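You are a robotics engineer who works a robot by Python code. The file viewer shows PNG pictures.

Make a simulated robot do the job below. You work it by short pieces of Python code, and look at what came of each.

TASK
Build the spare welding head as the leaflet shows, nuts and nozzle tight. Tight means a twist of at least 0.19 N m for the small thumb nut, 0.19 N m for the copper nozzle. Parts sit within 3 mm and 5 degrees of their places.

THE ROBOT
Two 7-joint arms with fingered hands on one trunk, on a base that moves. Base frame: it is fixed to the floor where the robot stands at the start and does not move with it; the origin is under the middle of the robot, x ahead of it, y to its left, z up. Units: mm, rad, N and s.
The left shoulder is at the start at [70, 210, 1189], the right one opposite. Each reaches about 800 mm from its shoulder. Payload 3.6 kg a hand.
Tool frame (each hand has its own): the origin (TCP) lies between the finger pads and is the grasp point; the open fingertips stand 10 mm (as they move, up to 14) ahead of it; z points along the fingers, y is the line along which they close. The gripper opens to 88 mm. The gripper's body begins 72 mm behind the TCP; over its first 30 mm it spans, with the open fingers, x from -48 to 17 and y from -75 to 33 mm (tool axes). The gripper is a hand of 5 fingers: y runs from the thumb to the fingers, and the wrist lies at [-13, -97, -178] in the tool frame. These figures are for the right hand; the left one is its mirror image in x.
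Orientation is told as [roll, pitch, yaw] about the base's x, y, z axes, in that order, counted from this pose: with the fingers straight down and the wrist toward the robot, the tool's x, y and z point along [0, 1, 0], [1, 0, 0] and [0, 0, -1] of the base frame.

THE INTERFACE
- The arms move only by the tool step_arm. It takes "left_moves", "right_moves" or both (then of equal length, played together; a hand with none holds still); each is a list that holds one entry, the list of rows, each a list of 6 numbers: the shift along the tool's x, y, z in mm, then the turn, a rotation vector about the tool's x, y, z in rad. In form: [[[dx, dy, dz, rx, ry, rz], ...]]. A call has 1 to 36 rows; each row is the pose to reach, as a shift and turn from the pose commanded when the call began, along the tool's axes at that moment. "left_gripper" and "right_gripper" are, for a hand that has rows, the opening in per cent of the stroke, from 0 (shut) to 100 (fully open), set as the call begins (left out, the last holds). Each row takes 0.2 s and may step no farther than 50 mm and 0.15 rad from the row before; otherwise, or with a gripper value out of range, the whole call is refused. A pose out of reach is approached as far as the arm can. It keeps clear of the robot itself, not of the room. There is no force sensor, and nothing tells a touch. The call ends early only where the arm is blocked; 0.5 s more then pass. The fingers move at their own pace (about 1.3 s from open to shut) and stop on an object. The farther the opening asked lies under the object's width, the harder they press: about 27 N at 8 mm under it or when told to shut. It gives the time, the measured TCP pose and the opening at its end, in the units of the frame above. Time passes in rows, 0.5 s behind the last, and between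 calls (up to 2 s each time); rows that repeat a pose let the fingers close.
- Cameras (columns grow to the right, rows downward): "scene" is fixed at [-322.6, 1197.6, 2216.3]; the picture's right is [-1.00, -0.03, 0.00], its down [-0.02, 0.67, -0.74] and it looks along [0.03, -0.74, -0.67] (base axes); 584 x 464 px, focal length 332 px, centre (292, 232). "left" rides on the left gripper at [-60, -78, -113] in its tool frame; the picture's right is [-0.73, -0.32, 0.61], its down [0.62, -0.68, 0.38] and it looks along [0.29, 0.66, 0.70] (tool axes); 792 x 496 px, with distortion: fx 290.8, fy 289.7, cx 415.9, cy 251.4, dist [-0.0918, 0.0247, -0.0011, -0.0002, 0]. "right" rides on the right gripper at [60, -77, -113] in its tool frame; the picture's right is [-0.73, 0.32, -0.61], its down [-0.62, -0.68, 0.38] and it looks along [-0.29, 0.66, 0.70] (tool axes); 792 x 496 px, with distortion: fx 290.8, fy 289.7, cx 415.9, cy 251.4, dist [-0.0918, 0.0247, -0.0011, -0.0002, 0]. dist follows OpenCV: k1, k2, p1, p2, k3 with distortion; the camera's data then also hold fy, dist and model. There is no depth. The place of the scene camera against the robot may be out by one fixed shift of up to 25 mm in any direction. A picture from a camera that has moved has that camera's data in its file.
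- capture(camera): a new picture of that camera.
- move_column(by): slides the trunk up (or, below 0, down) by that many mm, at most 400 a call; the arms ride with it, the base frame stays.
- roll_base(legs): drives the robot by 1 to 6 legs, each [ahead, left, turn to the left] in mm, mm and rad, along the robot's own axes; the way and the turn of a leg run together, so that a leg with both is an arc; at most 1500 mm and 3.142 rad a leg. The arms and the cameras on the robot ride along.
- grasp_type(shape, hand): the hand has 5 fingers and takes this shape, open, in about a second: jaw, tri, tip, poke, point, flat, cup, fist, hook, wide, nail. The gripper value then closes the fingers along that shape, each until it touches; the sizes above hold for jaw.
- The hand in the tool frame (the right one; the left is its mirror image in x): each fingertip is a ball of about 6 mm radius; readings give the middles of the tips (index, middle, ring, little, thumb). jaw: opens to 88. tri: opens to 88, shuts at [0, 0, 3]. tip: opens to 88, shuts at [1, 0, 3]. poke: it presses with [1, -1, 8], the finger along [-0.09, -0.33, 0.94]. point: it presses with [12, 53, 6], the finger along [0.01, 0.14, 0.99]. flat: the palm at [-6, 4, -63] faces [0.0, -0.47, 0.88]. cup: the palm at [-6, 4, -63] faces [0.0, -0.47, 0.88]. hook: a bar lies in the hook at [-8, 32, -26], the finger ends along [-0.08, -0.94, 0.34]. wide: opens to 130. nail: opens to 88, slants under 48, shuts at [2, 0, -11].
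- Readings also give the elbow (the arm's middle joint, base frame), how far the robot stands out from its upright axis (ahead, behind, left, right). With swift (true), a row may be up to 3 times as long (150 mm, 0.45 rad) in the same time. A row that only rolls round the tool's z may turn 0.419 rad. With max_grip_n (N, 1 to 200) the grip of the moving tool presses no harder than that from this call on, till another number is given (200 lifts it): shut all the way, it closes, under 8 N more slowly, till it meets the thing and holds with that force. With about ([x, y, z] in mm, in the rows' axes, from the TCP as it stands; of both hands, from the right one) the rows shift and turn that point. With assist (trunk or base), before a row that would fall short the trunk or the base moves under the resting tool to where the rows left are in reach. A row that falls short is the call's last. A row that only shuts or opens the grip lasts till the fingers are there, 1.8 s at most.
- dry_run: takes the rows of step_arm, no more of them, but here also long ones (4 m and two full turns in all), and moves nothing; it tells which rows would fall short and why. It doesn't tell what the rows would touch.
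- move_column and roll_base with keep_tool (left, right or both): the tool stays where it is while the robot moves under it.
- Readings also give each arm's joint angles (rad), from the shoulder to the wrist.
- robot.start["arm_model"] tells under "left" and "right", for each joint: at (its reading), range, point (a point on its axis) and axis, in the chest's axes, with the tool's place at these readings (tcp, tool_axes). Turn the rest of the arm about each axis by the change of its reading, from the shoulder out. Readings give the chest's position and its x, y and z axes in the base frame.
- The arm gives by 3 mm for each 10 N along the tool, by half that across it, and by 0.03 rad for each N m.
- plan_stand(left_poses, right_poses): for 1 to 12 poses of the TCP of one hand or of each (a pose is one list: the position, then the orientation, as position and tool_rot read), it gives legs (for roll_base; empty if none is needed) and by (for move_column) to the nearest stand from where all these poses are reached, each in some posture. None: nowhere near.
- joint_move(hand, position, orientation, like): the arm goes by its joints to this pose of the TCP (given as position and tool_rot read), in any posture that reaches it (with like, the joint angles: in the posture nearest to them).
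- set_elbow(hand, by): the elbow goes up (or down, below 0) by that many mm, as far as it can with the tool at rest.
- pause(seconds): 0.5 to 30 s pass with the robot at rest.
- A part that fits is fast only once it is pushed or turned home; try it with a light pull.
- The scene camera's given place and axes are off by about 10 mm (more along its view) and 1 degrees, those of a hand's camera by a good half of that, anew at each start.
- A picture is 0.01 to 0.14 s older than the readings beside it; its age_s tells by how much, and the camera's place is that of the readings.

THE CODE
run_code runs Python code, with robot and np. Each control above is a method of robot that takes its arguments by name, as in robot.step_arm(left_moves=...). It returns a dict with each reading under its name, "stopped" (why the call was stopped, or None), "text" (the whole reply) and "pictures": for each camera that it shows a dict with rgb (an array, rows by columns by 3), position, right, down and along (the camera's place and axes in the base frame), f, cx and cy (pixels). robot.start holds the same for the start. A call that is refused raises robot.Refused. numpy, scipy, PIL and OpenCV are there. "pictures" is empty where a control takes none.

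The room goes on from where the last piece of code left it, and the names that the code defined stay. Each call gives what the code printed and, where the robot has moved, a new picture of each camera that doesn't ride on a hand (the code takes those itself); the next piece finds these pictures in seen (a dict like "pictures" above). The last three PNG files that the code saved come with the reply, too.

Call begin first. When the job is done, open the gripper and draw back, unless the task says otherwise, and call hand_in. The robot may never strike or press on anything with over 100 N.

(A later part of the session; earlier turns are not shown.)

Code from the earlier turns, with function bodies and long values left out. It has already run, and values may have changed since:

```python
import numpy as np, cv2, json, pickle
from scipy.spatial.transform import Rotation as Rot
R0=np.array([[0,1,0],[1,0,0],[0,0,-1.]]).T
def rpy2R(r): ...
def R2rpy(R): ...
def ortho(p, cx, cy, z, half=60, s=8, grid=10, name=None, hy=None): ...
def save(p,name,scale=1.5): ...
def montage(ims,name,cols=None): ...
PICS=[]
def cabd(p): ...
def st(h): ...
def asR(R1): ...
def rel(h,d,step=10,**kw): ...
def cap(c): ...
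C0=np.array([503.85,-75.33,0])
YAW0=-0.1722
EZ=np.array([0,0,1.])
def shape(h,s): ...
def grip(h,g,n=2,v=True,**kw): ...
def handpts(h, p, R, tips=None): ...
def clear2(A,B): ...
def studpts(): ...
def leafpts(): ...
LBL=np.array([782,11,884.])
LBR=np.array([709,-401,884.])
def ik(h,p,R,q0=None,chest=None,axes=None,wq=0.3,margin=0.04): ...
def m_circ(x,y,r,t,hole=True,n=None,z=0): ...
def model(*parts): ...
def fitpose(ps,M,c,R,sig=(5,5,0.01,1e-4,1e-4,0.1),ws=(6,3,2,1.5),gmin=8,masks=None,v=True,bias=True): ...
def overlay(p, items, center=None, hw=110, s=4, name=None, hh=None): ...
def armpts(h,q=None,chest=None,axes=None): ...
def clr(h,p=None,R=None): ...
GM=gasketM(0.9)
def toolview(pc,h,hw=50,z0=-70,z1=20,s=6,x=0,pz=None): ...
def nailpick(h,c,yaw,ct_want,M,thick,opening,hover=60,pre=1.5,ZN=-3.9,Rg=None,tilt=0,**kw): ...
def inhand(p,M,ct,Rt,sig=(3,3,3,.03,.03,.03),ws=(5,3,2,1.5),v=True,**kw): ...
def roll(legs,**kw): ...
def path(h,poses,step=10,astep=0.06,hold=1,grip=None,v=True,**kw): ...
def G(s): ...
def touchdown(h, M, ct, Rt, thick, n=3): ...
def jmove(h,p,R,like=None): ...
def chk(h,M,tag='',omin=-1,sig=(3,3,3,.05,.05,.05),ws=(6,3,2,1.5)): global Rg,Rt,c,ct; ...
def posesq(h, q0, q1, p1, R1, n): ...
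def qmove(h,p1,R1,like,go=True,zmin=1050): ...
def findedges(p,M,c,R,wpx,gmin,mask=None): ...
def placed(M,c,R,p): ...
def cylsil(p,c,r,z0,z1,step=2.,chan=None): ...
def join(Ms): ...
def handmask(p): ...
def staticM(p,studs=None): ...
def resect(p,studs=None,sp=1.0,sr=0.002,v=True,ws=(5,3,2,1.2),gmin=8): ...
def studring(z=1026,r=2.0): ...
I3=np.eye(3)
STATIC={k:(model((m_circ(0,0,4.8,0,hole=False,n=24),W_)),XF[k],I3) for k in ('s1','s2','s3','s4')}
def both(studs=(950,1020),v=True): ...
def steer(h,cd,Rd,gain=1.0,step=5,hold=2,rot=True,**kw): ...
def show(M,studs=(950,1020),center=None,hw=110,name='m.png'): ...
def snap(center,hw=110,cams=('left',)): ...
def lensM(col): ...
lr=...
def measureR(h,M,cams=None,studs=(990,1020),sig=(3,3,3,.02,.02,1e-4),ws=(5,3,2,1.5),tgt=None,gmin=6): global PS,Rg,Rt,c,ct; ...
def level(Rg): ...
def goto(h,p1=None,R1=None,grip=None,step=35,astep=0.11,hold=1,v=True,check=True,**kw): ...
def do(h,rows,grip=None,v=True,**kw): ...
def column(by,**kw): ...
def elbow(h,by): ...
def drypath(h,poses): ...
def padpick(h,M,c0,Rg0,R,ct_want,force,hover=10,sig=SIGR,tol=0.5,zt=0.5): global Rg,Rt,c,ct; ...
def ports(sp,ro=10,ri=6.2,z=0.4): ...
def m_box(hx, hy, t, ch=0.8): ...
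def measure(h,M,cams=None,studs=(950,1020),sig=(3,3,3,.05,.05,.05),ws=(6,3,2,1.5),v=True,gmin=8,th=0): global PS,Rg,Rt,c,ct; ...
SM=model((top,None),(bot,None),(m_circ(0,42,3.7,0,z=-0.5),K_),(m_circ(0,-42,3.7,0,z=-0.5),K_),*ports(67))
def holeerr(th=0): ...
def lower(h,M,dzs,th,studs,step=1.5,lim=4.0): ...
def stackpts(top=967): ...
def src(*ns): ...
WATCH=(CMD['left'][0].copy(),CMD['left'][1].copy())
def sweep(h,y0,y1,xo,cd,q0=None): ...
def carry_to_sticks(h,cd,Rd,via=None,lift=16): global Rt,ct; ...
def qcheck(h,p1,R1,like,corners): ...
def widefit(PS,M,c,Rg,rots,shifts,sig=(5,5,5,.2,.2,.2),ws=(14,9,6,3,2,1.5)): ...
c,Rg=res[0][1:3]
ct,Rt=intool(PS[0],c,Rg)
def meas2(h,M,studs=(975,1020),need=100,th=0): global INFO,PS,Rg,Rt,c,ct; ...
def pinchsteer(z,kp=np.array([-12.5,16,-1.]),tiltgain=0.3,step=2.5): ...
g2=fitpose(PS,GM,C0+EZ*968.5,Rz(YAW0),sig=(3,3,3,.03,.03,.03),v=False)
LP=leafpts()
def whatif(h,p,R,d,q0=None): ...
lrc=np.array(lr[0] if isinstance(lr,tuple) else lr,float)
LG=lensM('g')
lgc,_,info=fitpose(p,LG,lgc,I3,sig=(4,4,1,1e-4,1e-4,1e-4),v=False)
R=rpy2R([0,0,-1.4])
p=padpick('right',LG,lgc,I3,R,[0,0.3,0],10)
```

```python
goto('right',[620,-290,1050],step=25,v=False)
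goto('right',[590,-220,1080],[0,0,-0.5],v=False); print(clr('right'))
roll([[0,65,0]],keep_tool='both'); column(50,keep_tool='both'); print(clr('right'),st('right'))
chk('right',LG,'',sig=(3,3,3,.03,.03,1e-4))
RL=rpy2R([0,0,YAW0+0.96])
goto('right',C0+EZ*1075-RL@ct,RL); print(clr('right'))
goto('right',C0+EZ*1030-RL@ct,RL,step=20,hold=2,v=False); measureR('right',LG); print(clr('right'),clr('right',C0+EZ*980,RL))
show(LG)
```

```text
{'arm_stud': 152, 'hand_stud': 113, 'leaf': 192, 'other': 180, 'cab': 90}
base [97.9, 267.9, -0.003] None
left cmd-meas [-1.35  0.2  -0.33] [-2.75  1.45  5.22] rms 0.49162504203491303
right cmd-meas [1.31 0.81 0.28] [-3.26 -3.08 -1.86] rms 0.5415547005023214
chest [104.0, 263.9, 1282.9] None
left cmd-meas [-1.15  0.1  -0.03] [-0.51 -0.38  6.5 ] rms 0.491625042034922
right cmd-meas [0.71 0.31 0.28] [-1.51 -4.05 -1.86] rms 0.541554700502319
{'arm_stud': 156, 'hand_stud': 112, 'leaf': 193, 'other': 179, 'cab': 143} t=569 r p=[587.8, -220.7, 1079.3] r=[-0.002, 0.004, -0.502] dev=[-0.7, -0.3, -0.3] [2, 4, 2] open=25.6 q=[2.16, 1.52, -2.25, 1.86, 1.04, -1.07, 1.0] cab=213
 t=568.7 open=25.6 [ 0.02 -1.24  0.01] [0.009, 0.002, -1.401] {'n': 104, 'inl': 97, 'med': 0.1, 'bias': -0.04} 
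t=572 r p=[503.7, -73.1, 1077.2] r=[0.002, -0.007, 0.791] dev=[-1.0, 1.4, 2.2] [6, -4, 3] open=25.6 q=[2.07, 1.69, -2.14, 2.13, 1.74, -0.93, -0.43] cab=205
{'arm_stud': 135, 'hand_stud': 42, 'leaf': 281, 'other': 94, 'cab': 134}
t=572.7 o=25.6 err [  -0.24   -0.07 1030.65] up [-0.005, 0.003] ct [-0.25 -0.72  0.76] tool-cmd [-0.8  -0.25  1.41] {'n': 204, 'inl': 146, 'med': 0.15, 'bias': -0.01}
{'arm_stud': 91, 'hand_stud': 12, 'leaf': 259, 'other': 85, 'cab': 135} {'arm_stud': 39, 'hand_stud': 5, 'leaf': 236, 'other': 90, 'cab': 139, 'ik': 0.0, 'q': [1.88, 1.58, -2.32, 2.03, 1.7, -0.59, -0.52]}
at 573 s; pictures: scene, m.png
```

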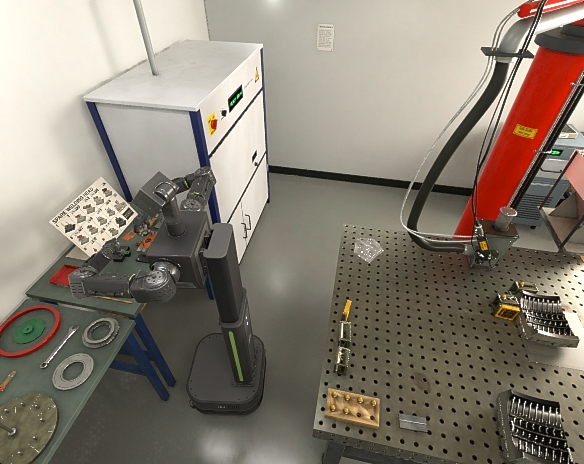

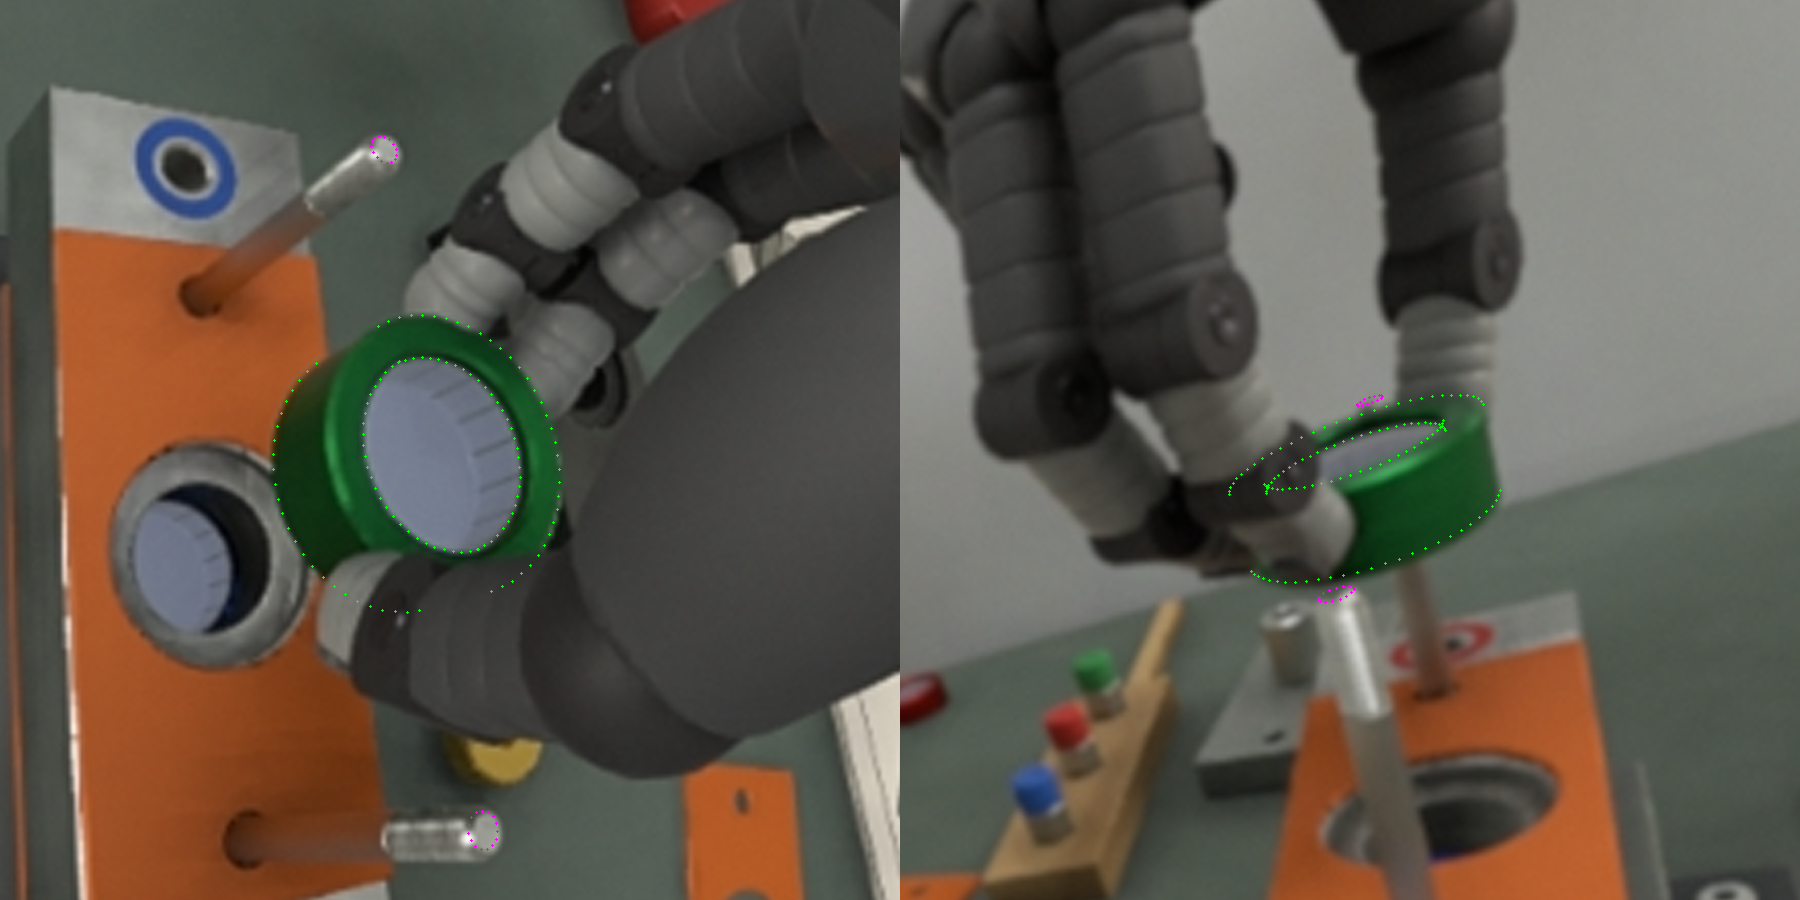

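```python
TG=np.array([504.0,-75.7,0])
for z,stp in ((1000,10),(984,6),(984,2),(981.5,1.5)):
    steer('right',TG+EZ*z,level(Rg),step=stp); measureR('right',LG,tgt=TG)
show(LG); print(clr('right'))
```

```text
t=574.0 o=25.7 err [ -1.03   0.83 999.89] up [-0.007, 0.009] ct [-0.15 -0.61  0.71] tool-cmd [-1.82  0.44  1.25] {'n': 194, 'inl': 147, 'med': 0.17, 'bias': 0.01}
t=575.2 o=25.8 err [ -0.67   0.8  984.02] up [0.009, 0.003] ct [-0.36 -0.87  0.62] tool-cmd [-2.45  1.56  1.2 ] {'n': 170, 'inl': 129, 'med': 0.13, 'bias': -0.07}
t=576.0 o=25.8 err [ -0.34  -0.84 983.81] up [0.002, 0.001] ct [-0.36 -0.86  0.65] tool-cmd [-2.8   0.71  1.02] {'n': 175, 'inl': 142, 'med': 0.13, 'bias': -0.06}
t=577.1 o=23.2 err [  0.97   0.25 981.49] up [0.008, 0.008] ct [-0.15 -0.41  0.94] tool-cmd [-2.01  0.48  1.29] {'n': 175, 'inl': 132, 'med': 0.18, 'bias': -0.03}
{'arm_stud': 43, 'hand_stud': 7, 'leaf': 233, 'other': 89, 'cab': 139}
at 577 s; pictures: scene, m.png
```

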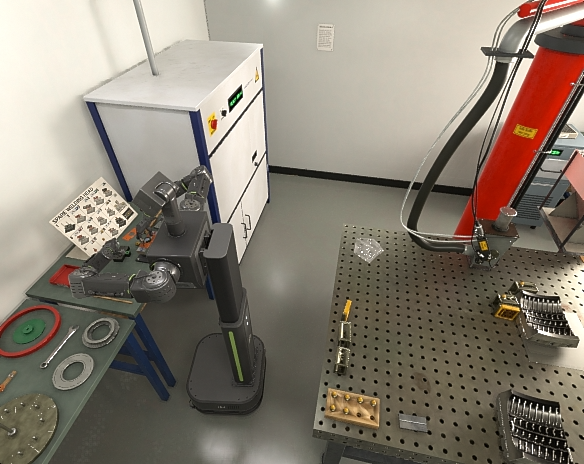

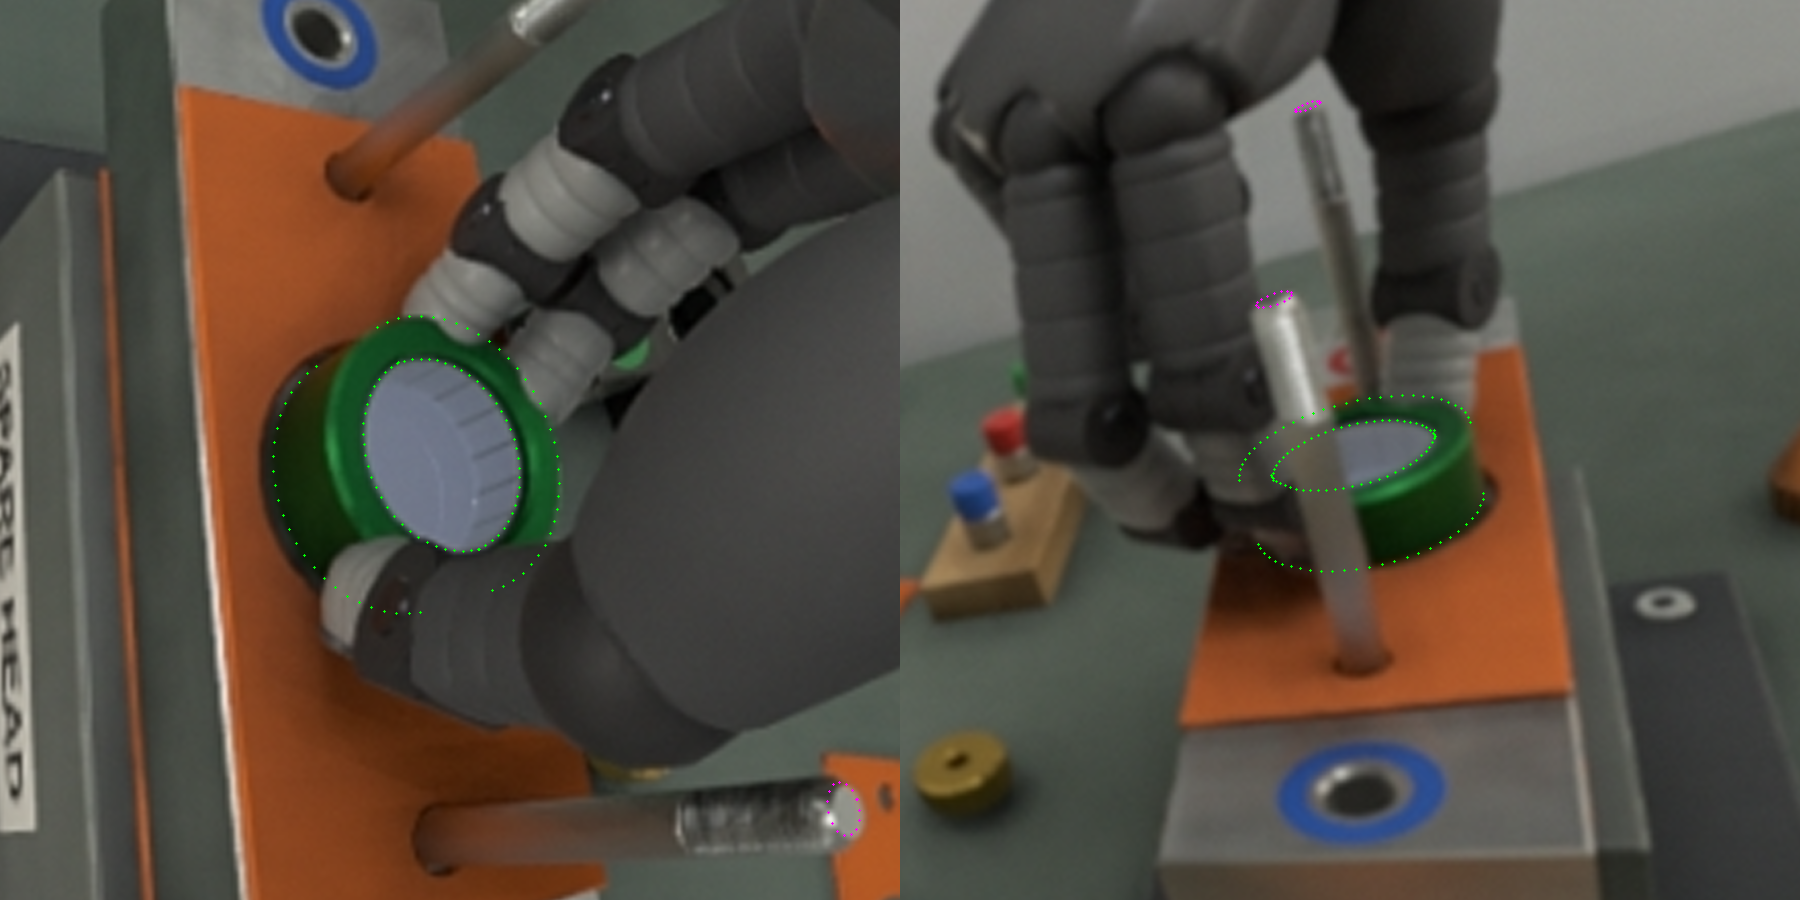

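```python
rel('right',[-0.6,-0.1,-0.5],step=1,hold=2,v=False); measureR('right',LG,tgt=TG)
e=(c-TG)[:2]
rel('right',np.r_[-0.6*e,979.3-c[2]],step=1,hold=2,v=False); measureR('right',LG,tgt=TG)
show(LG)
```

```text
t=577.7 o=22.8 err [ -0.01   0.08 981.26] up [0.017, 0.006] ct [-0.05 -0.45  1.05] tool-cmd [-2.28  0.37  1.67] {'n': 170, 'inl': 127, 'med': 0.17, 'bias': -0.07}
t=579.1 o=22.8 err [  0.35  -0.38 979.24] up [0.019, 0.001] ct [-0.01 -0.53  0.96] tool-cmd [-1.85 -0.01  1.51] {'n': 176, 'inl': 135, 'med': 0.14, 'bias': -0.09}
at 579 s; pictures: scene, m.png
```

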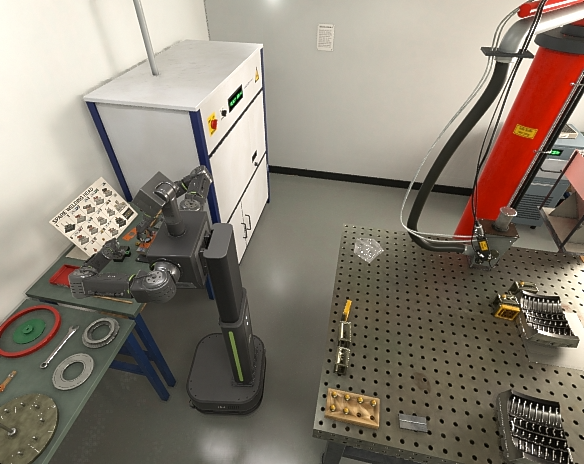

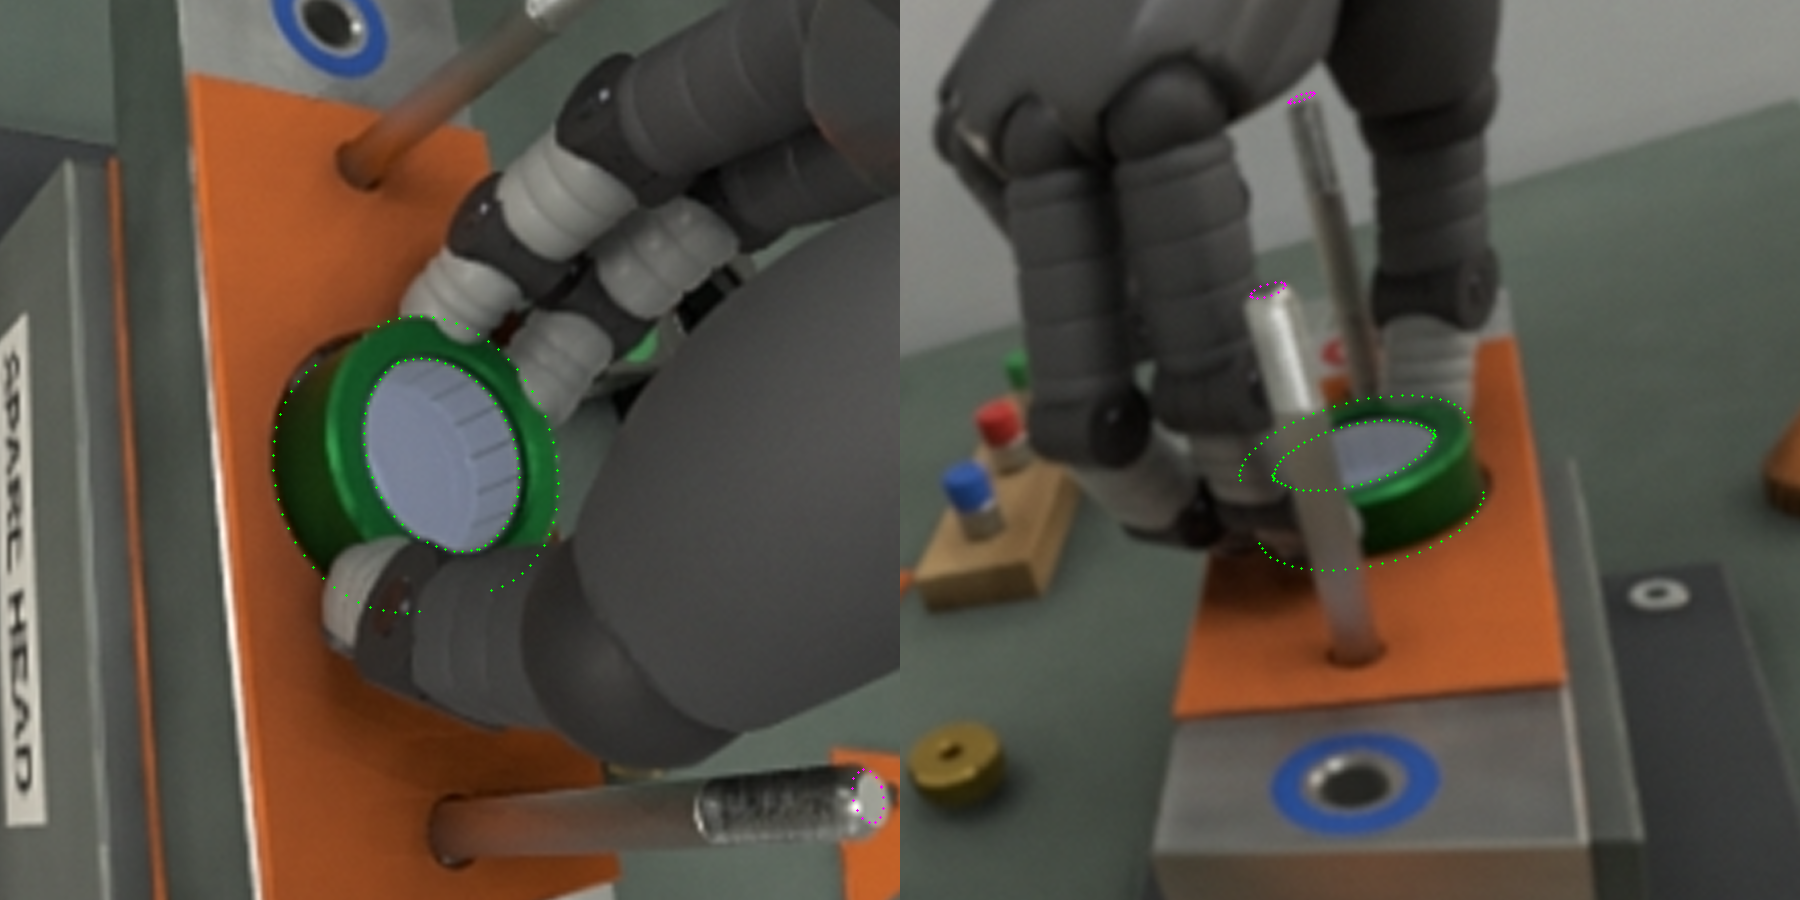

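```python
grip('right',38/0.88,n=3)
rel('right',[0,0,14],step=4,hold=1,v=False)
PS=list(both((990,1020),v=False)); c,Rg,info=fitpose(PS,LG,TG+EZ*975.5,I3,sig=(3,3,3,.05,.05,1e-4),ws=(6,4,2,1.5),v=False,gmin=6); print(c,Rg[:,2],info)
show(LG)
```

```text
open 36.7 [[8.4, 24.1, 2.9], [-7.1, 24.4, 2.6], [-20.8, -5.9, -47.3], [-31.0, -7.5, -51.3], [-0.2, -23.7, 2.2]] dev [-0.4 -0.1  0.5]
[504.66 -75.25 976.53] [ 0.02 -0.02  1.  ] {'n': 170, 'inl': 137, 'med': 0.21, 'bias': -0.21}
at 583 s; pictures: scene, m.png
```

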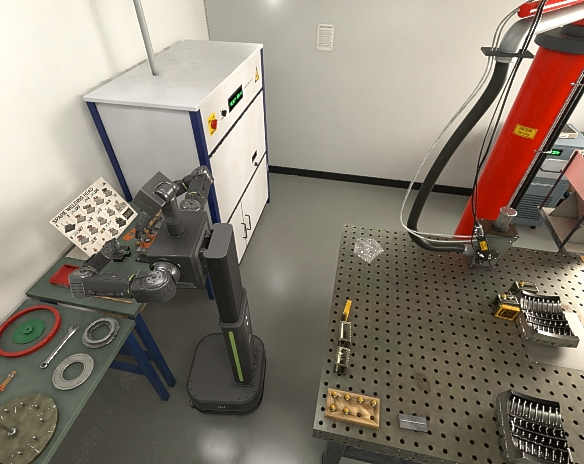

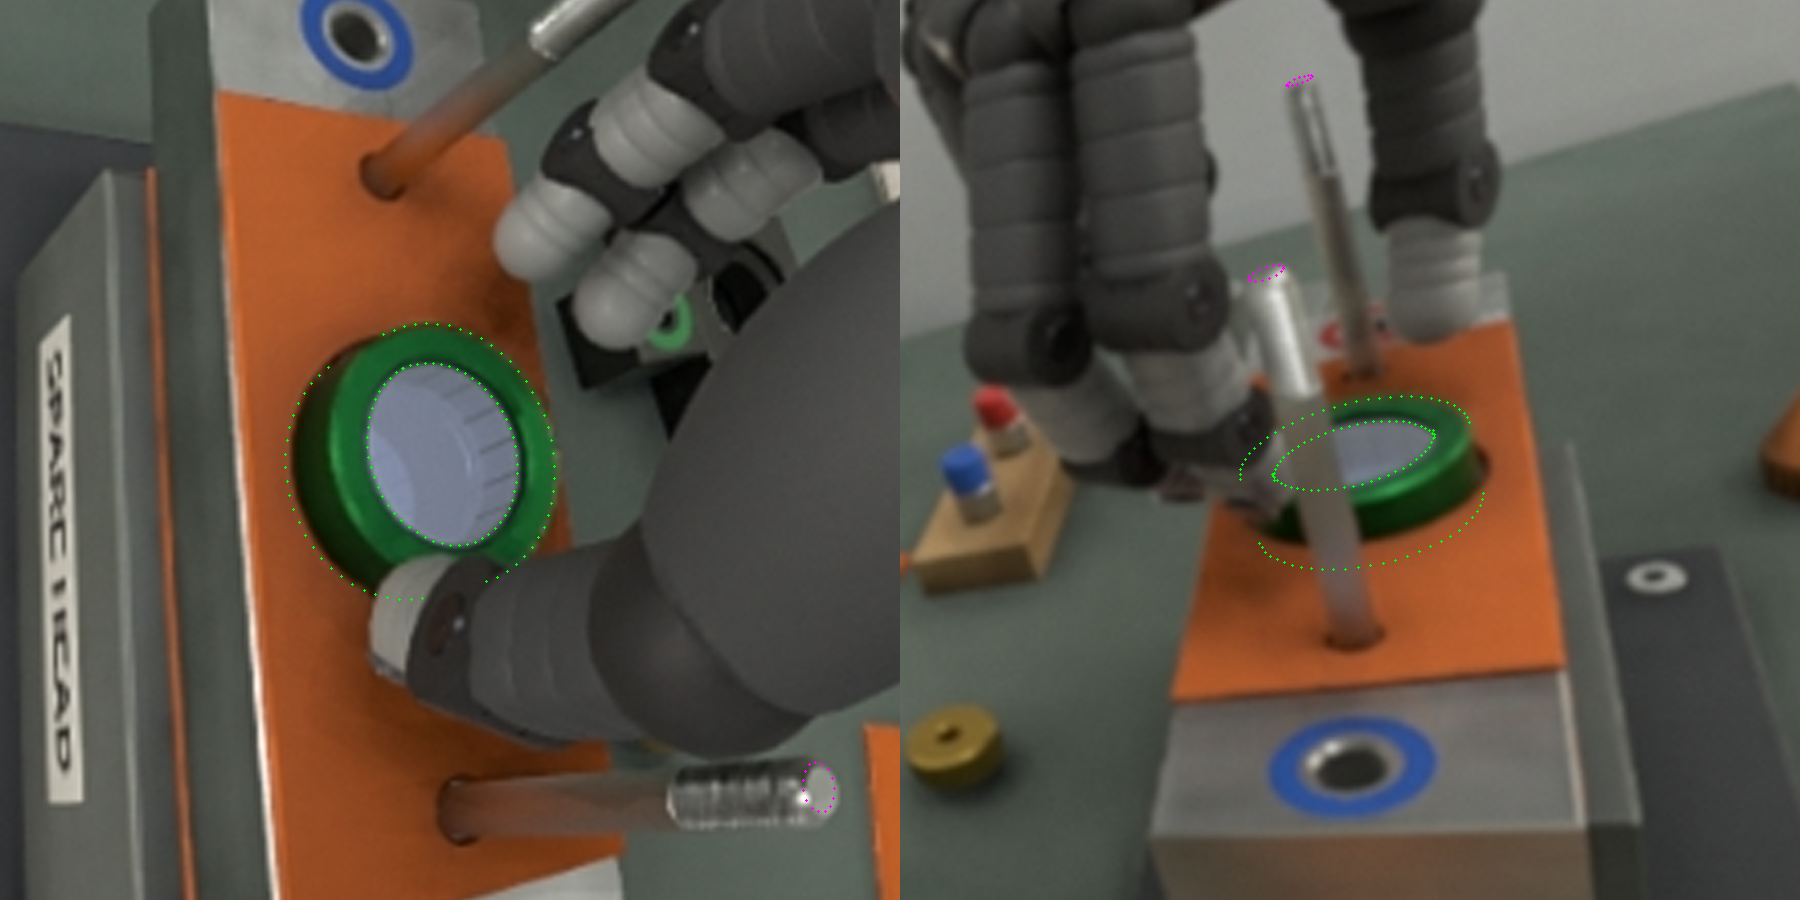

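```python
rel('right',[0,0,30],step=10,hold=1,v=False)
def lensTop(col,t=5.5):
    ci={'b':[1,1,0],'g':[1,0.5,1],'r':[0,1,1]}[col]; co={'b':[1,1,-1],'g':[1,-0.5,1],'r':[-0.6,1,1]}[col]
    return model((m_circ(0,0,12,1.8,n=60),ci),(m_circ(0,0,16.9,t,hole=False,n=60),co))
LGt=lensTop('g',6)
PS=list(both((990,1020),v=False)); c,Rg,info=fitpose(PS,LGt,TG+EZ*975.5,I3,sig=(3,3,3,.05,.05,1e-4),ws=(6,4,2,1.5),v=False,gmin=6); print(c,Rg[:,2],info)
g2n=fitpose(PS,GM,g2[0],g2[1],sig=(3,3,3,.03,.03,.03),v=False); print(g2n[0],g2n[1][:,2],g2n[2])
show(LGt,hw=70)
```

```text
[504.59 -75.24 976.47] [ 0.01 -0.01  1.  ] {'n': 173, 'inl': 152, 'med': 0.17, 'bias': -0.04}
[504.02 -75.59 969.31] [ 0. -0.  1.] {'n': 301, 'inl': 273, 'med': 0.16, 'bias': -0.14}
at 584 s; pictures: scene, m.png
```

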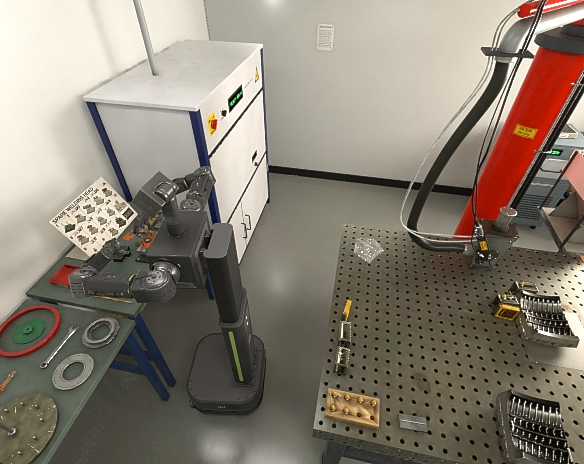

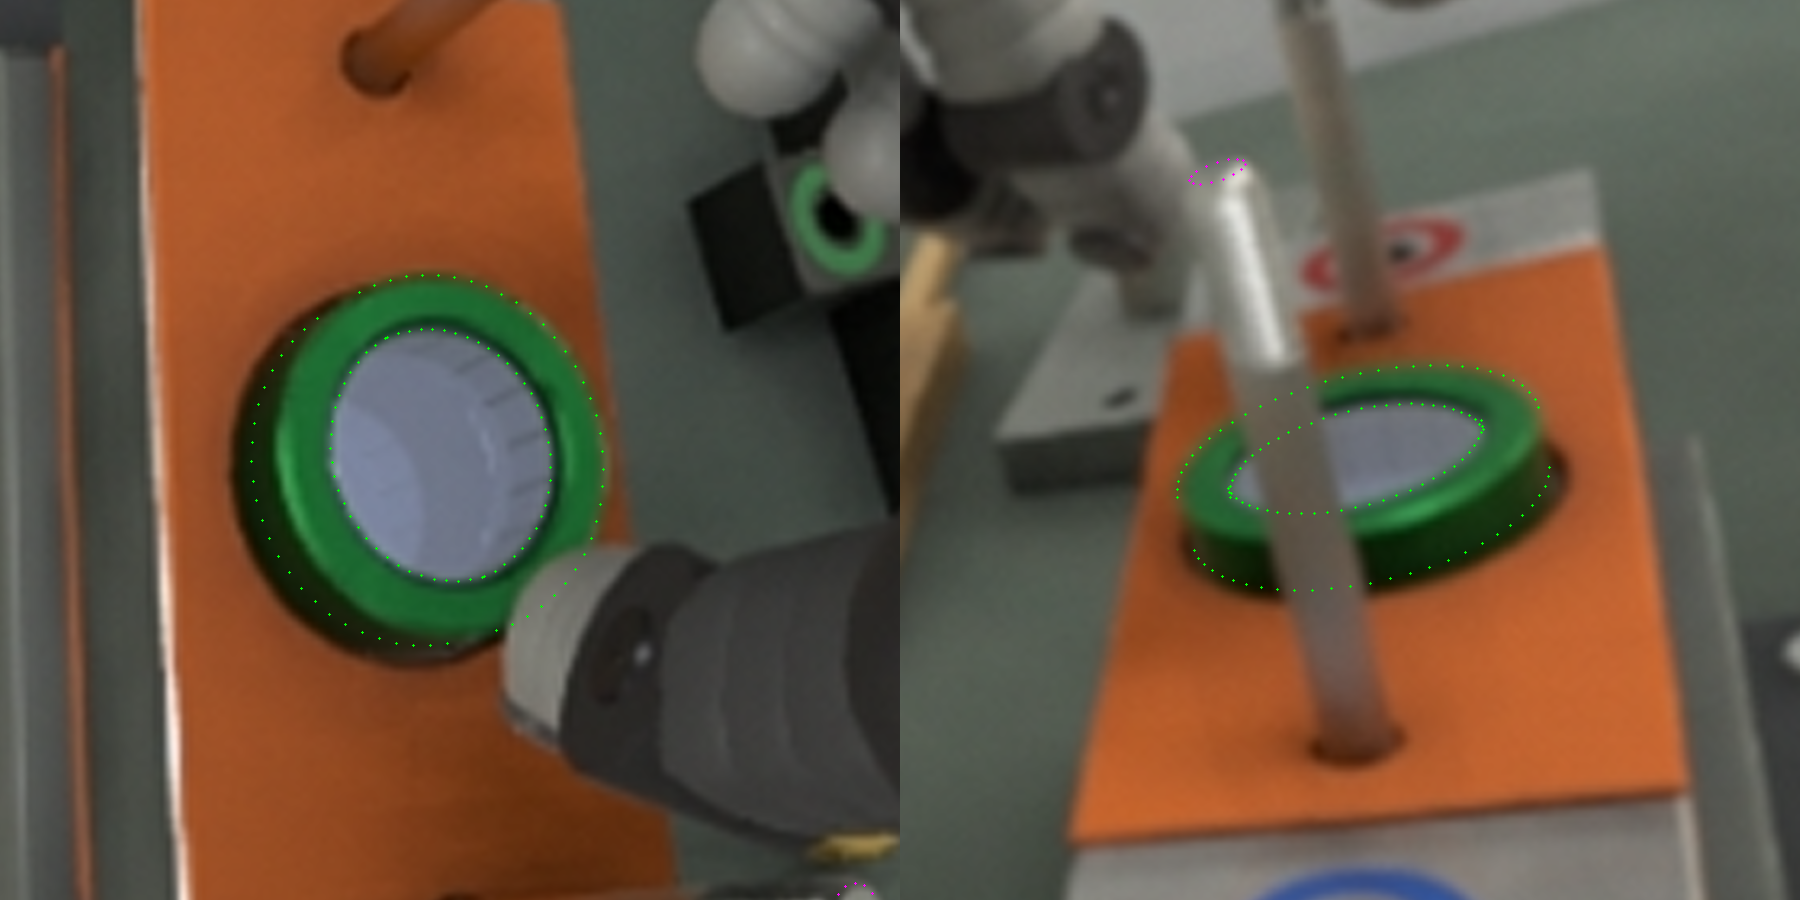

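```python
rel('right',[0,0,60],step=20,hold=0,v=False)
shape('right','jaw')
goto('right',[620,-50,1070],[0,0,0.3],grip=100)
goto('right',[653,-37,1000],[0,0,0]); print(clr('right'),clr('right',[653,-37,898],[0,0,0]))
PS=list(both((990,1020),v=False))
montage([ortho(q,660,-45,903.5,half=70,s=6) for q in PS],'m.png')
save(PS[0],'r.png')
```

```text
t=588 r p=[619.8, -48.0, 1070.6] r=[0.006, 0.003, 0.299] dev=[-0.2, 2.0, 0.6] [5, 5, -1] open=81.4 q=[1.86, 1.29, -2.03, 1.94, 1.31, -0.78, 0.47] cab=244
t=589 r p=[650.5, -35.5, 999.5] r=[0.005, -0.002, 0.002] dev=[-2.5, 1.5, -0.5] [5, -2, 2] open=81.4 q=[1.65, 1.11, -2.03, 1.84, 0.88, -0.77, 1.09] cab=280
{'arm_stud': 78, 'hand_stud': 76, 'leaf': 104, 'other': 22, 'cab': 205} {'arm_stud': 12, 'hand_stud': 9, 'leaf': 57, 'other': 6, 'cab': 231, 'ik': 0.0, 'q': [1.38, 0.98, -2.01, 1.63, 0.64, -0.61, 1.28]}
at 590 s; pictures: scene, m.png, r.png
```

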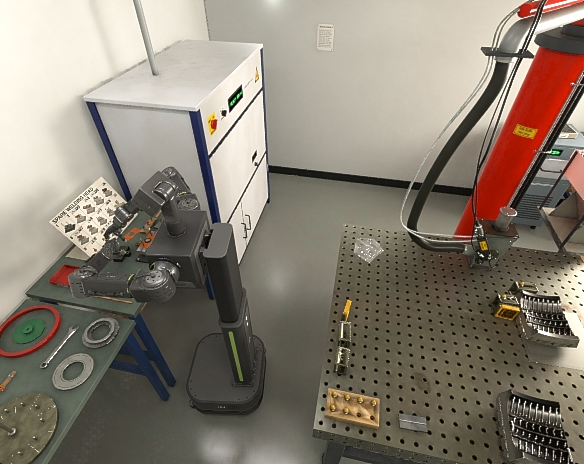

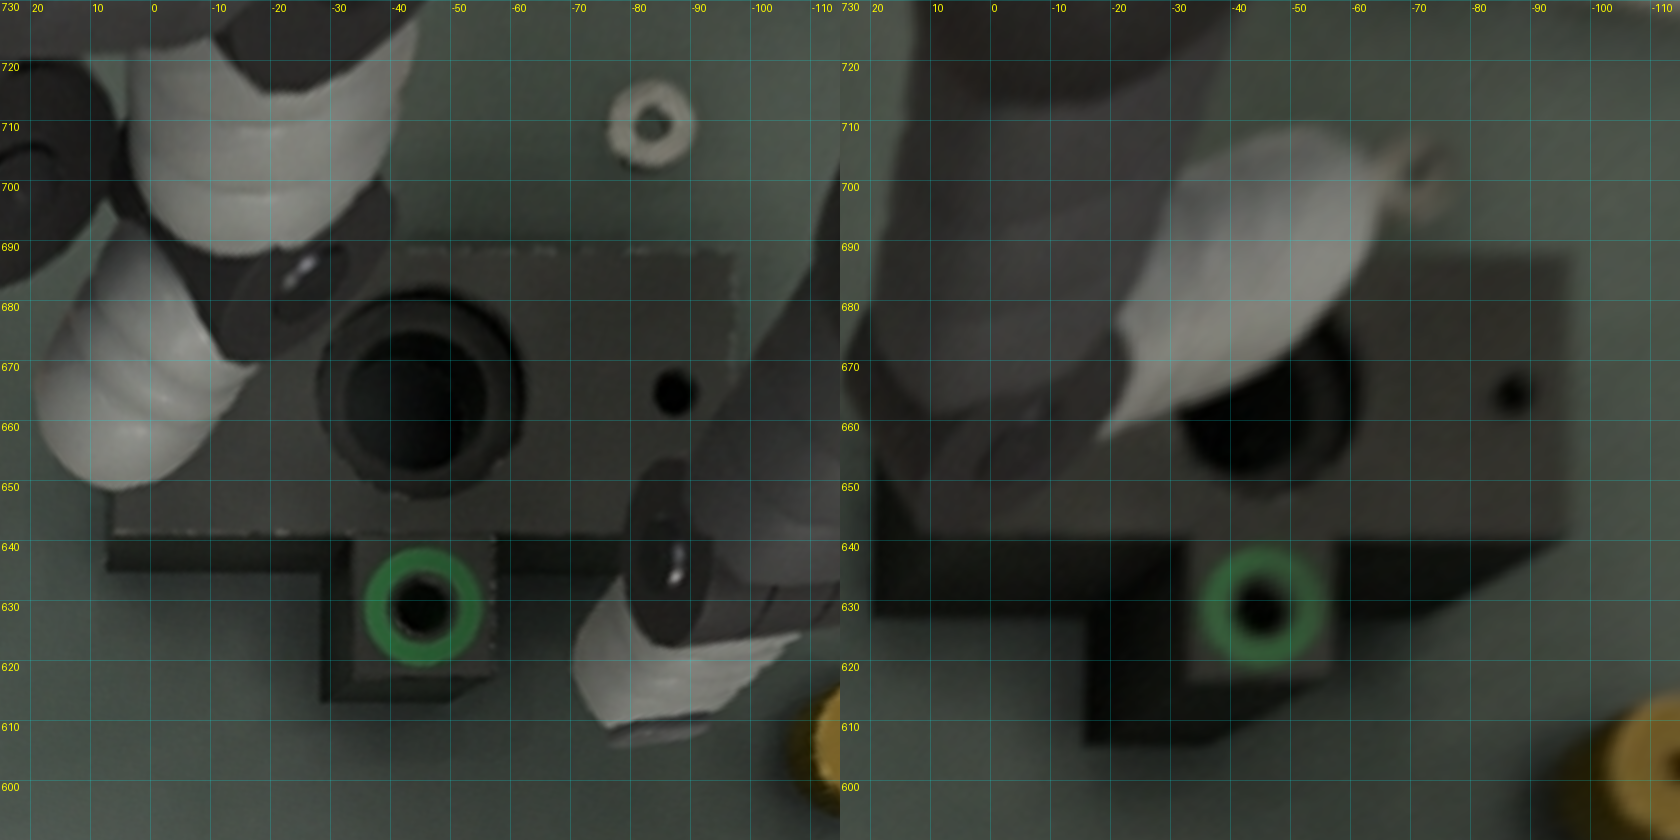

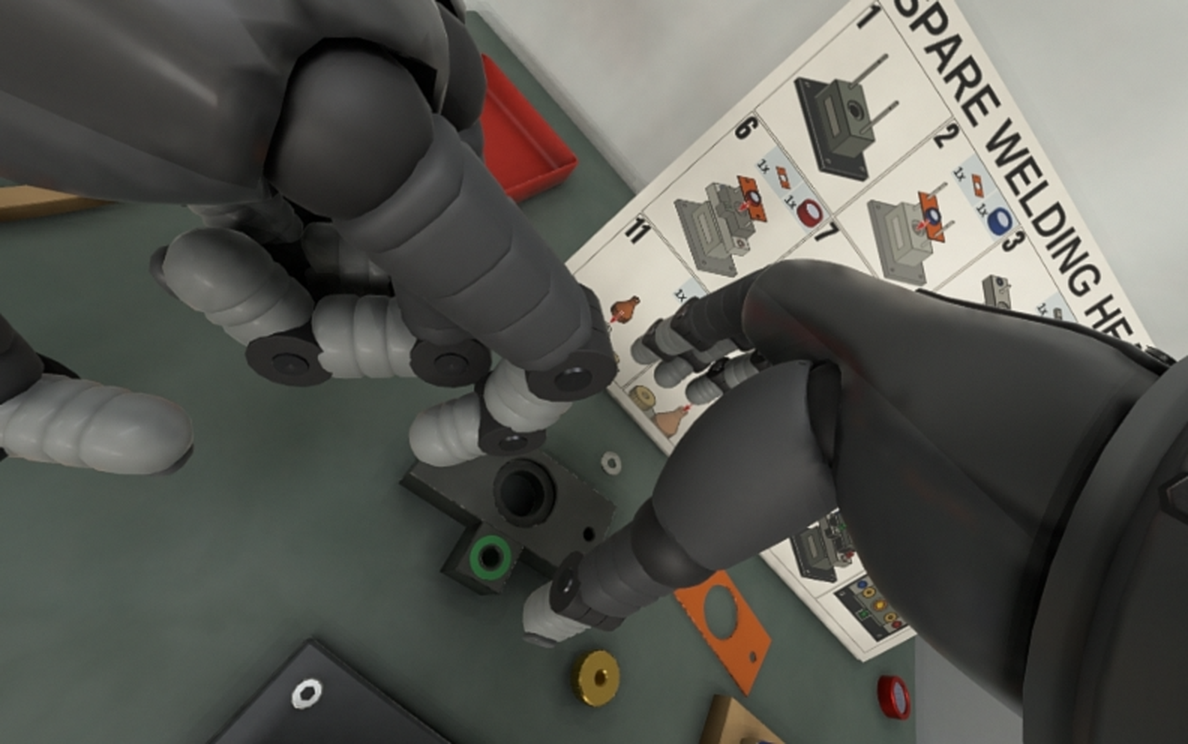

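```python
goto('left',WATCH[0]+[-20,130,10],step=30,v=False); print(clr('right'))
STATIC.pop('pgreen',None)
print(type(SM),[np.shape(x) for x in (SM if not isinstance(SM,dict) else SM.values())])
Ms=SM if not isinstance(SM,dict) else list(SM.values())
print(np.unique(np.round(Ms[3],2),axis=0),np.unique(Ms[2]))
print(np.unique(np.round(GM[3],2),axis=0),np.unique(GM[2]))
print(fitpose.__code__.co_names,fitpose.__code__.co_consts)
```

```text
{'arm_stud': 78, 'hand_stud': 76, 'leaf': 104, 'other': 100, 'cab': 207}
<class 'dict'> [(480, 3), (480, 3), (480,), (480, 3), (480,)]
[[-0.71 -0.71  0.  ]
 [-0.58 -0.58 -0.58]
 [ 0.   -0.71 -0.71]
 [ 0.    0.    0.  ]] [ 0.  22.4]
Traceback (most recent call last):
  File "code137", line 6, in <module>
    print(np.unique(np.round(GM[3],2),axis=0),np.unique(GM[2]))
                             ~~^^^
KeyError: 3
at 594 s; pictures: scene
```

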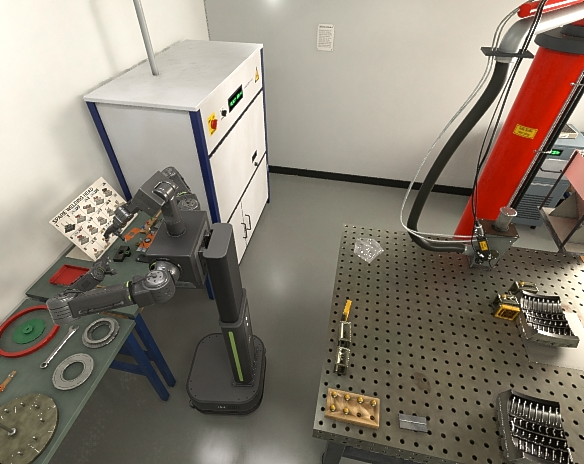

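```python
print(SM.keys(),GM.keys())
k=list(SM.keys())
for M in (SM,GM,LG):
    A=np.c_[M[k[2]],np.round(M[k[3]],2),M[k[4]]] if len(M)==5 else np.c_[M[k[2]],np.round(M[k[3]],2)]
    u,i,n=np.unique(A,axis=0,return_index=True,return_counts=True)
    for a,b,d in zip(u,i,n): print(a,d,np.round(M[k[0]][b],1),np.round(M[k[1]][b],1))
    print()
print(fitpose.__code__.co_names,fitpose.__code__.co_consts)
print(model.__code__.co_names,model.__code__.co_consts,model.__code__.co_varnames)
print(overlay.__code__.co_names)
```

```text
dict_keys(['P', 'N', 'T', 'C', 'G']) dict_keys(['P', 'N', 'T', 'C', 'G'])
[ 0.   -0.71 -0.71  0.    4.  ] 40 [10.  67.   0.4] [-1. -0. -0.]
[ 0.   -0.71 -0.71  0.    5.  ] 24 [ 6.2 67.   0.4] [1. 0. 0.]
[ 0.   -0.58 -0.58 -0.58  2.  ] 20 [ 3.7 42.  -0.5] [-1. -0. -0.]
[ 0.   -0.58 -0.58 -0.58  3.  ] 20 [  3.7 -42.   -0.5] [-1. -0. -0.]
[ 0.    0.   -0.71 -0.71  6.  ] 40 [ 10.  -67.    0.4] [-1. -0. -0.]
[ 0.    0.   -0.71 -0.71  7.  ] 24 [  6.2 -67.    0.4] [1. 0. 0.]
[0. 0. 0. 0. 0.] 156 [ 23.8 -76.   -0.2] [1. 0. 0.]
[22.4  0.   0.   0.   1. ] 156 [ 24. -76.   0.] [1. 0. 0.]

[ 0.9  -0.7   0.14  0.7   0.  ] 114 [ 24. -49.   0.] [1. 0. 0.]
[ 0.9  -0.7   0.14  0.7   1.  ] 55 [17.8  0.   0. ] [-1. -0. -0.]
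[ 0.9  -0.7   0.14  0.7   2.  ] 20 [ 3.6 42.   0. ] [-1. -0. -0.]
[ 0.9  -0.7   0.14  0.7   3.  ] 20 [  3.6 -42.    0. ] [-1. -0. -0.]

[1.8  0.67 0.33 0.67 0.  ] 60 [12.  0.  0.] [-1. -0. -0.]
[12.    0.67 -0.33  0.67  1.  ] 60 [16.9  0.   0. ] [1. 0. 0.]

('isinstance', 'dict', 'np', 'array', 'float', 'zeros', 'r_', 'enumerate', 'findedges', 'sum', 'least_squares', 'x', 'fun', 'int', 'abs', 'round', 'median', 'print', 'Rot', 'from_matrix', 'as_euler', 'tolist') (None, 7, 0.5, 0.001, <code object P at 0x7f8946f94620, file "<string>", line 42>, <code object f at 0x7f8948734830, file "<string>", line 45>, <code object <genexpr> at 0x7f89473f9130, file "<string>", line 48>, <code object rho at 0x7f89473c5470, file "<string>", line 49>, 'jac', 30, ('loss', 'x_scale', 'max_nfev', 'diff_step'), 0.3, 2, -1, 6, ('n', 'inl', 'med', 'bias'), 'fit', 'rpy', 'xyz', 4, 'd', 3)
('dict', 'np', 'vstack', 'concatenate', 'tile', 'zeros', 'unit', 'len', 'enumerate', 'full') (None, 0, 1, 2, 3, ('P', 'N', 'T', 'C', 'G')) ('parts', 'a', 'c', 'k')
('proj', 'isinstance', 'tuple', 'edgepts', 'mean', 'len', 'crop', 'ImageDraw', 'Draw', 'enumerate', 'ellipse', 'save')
at 594 s; pictures: none, as the robot has not moved
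```

```python
def m_poly(V,t,step=2.5,inset=2,z=0):
    P=[];N=[]
    for a,b in zip(V,V[1:]+V[:1]):
        a=np.array(a,float);b=np.array(b,float);L=np.linalg.norm(b-a);u=(b-a)/L
        for s in np.arange(inset,L-inset+1e-6,step): P.append(np.r_[a+u*s,z]); N.append([u[1],-u[0],0])
    return np.array(P),np.array(N),np.full(len(P),float(t))
KV=[(24,-52),(24,52),(-24,52),(-24,12),(-48,12),(-48,-12),(-24,-12),(-24,-52)]
def mkK(t=22.4):
    return model((m_poly(KV,t,z=-0.15),[1,1,1]),(m_poly(KV,0,z=-0.2,step=4),[0,0,0.0001]) if False else (m_circ(0,0,17.5,0,n=40,z=-0.3),[-1,-1,-1]),
      (m_circ(0,42,3.7,0,n=20,z=-0.4),[-1,-1,-1]),(m_circ(0,-42,3.7,0,n=20,z=-0.4),[-1,-1,-1]),
      (m_circ(-36,0,10,0,n=40,z=0.4),[-0.2,1,0]),(m_circ(-36,0,5.6,0,hole=False,n=24,z=0.4),[-0.2,1,0]))
KM=mkK()
PS=list(both((990,1020),v=False))
c,Rg,info=fitpose(PS,KM,np.array([665,-45,903.]),I3,sig=(3,3,3,.002,.002,.03),v=False,gmin=5); print(c,R2rpy(Rg@R0) if False else Rot.from_matrix(Rg).as_rotvec(),info)
cK,RK=c.copy(),Rg.copy()
show(KM,hw=75)
```

```text
[664.41 -45.29 903.73] [ 0.  0. -0.] {'n': 482, 'inl': 346, 'med': 0.25, 'bias': 0.05}
at 596 s; pictures: m.png
```

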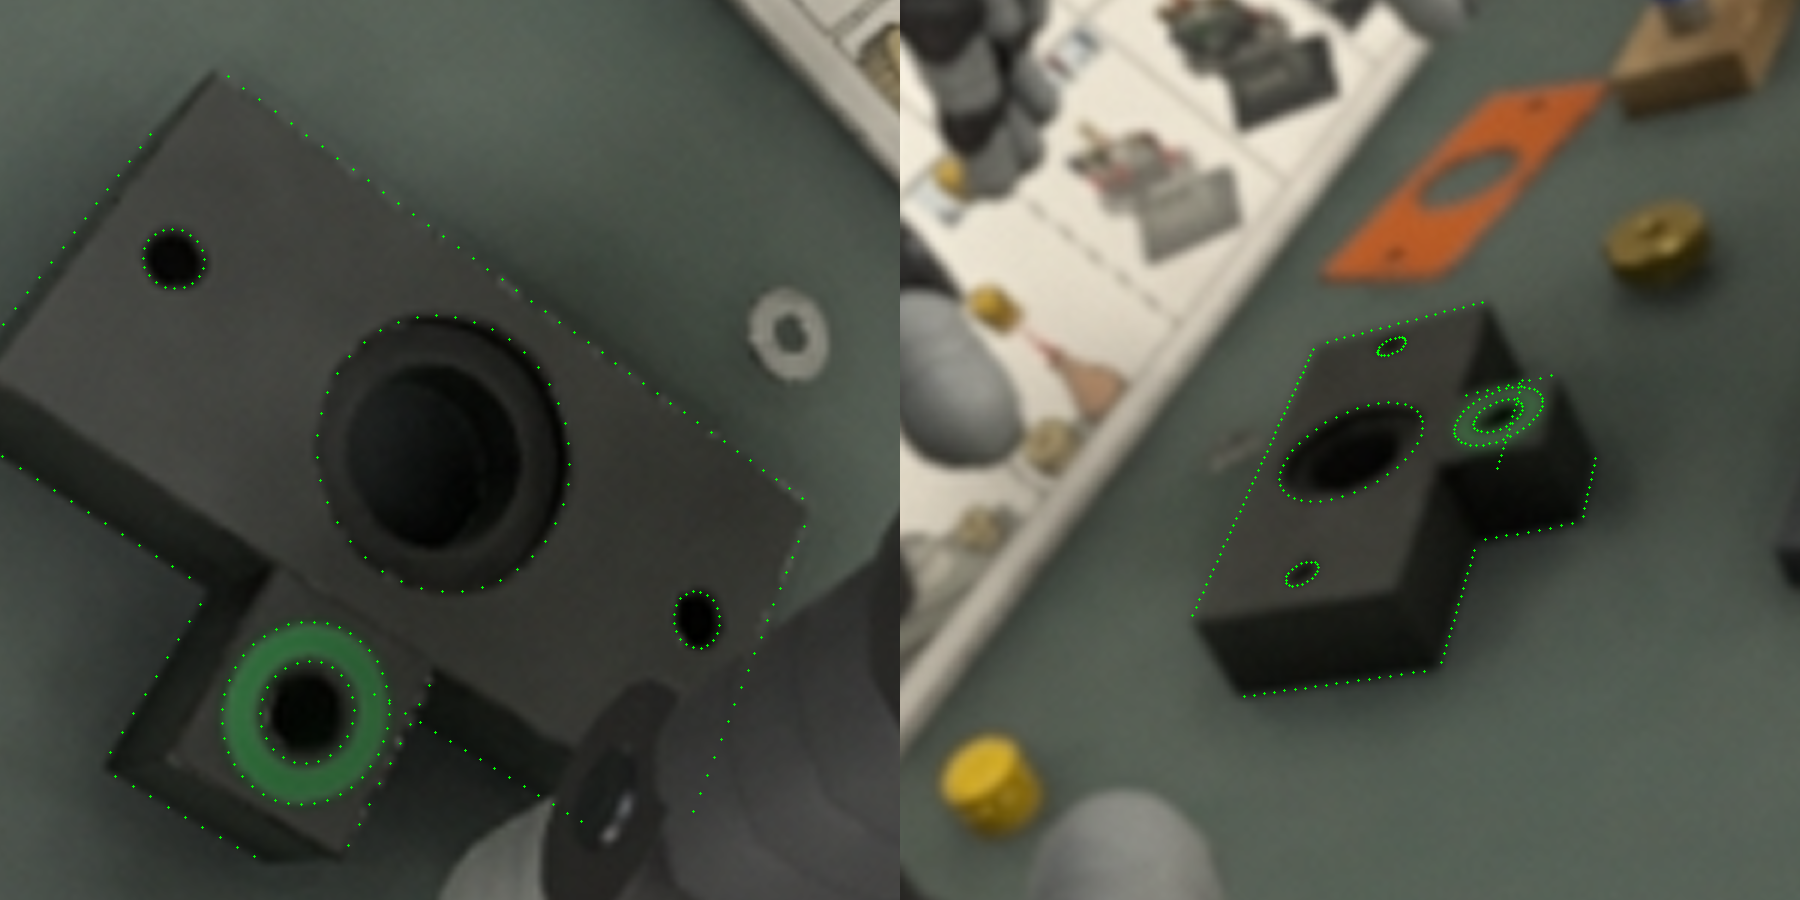

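```python
for t_ in (22,23,24,25):
    r=fitpose(PS,mkK(t_),cK,RK,sig=(3,3,3,.002,.002,.03),v=False,gmin=5); print(t_,r[0],r[2])
yK=np.arctan2(RK[1,0],RK[0,0]); Rk=rpy2R([0,0,yK]); ctK=np.array([-3,12,-9.])
pk=cK-Rk@ctK
grip('right',100,n=2,max_grip_n=15)
goto('right',pk+EZ*45,Rk,step=20,hold=2); print(clr('right'))
p=cap('right'); pl=cap('left'); save(pl,'l.png'); save(p,'r.png')
```

```text
22 [664.44 -45.32 903.53] {'n': 484, 'inl': 345, 'med': 0.24, 'bias': 0.11}
23 [664.42 -45.3  903.92] {'n': 479, 'inl': 337, 'med': 0.26, 'bias': -0.05}
24 [664.56 -45.33 903.98] {'n': 477, 'inl': 290, 'med': 0.37, 'bias': -0.15}
25 [664.73 -45.36 903.8 ] {'n': 476, 'inl': 258, 'med': 0.46, 'bias': -0.19}
open 81.4 [[4.7, 50.2, 2.5], [-9.6, 49.9, 3.2], [-22.8, 50.0, 0.0], [-36.2, 48.0, -15.9], [0.2, -49.8, 0.8]] dev [-3.2  1.7  0.1]
t=600 r p=[652.0, -41.2, 939.7] r=[0.005, -0.001, -0.006] dev=[-0.4, 1.0, -0.0] [5, -1, -1] open=81.4 q=[1.56, 1.05, -2.09, 1.74, 0.75, -0.66, 1.22] cab=289
{'arm_stud': 39, 'hand_stud': 44, 'leaf': 74, 'other': 92, 'cab': 218}
at 600 s; pictures: scene, l.png, r.png
```

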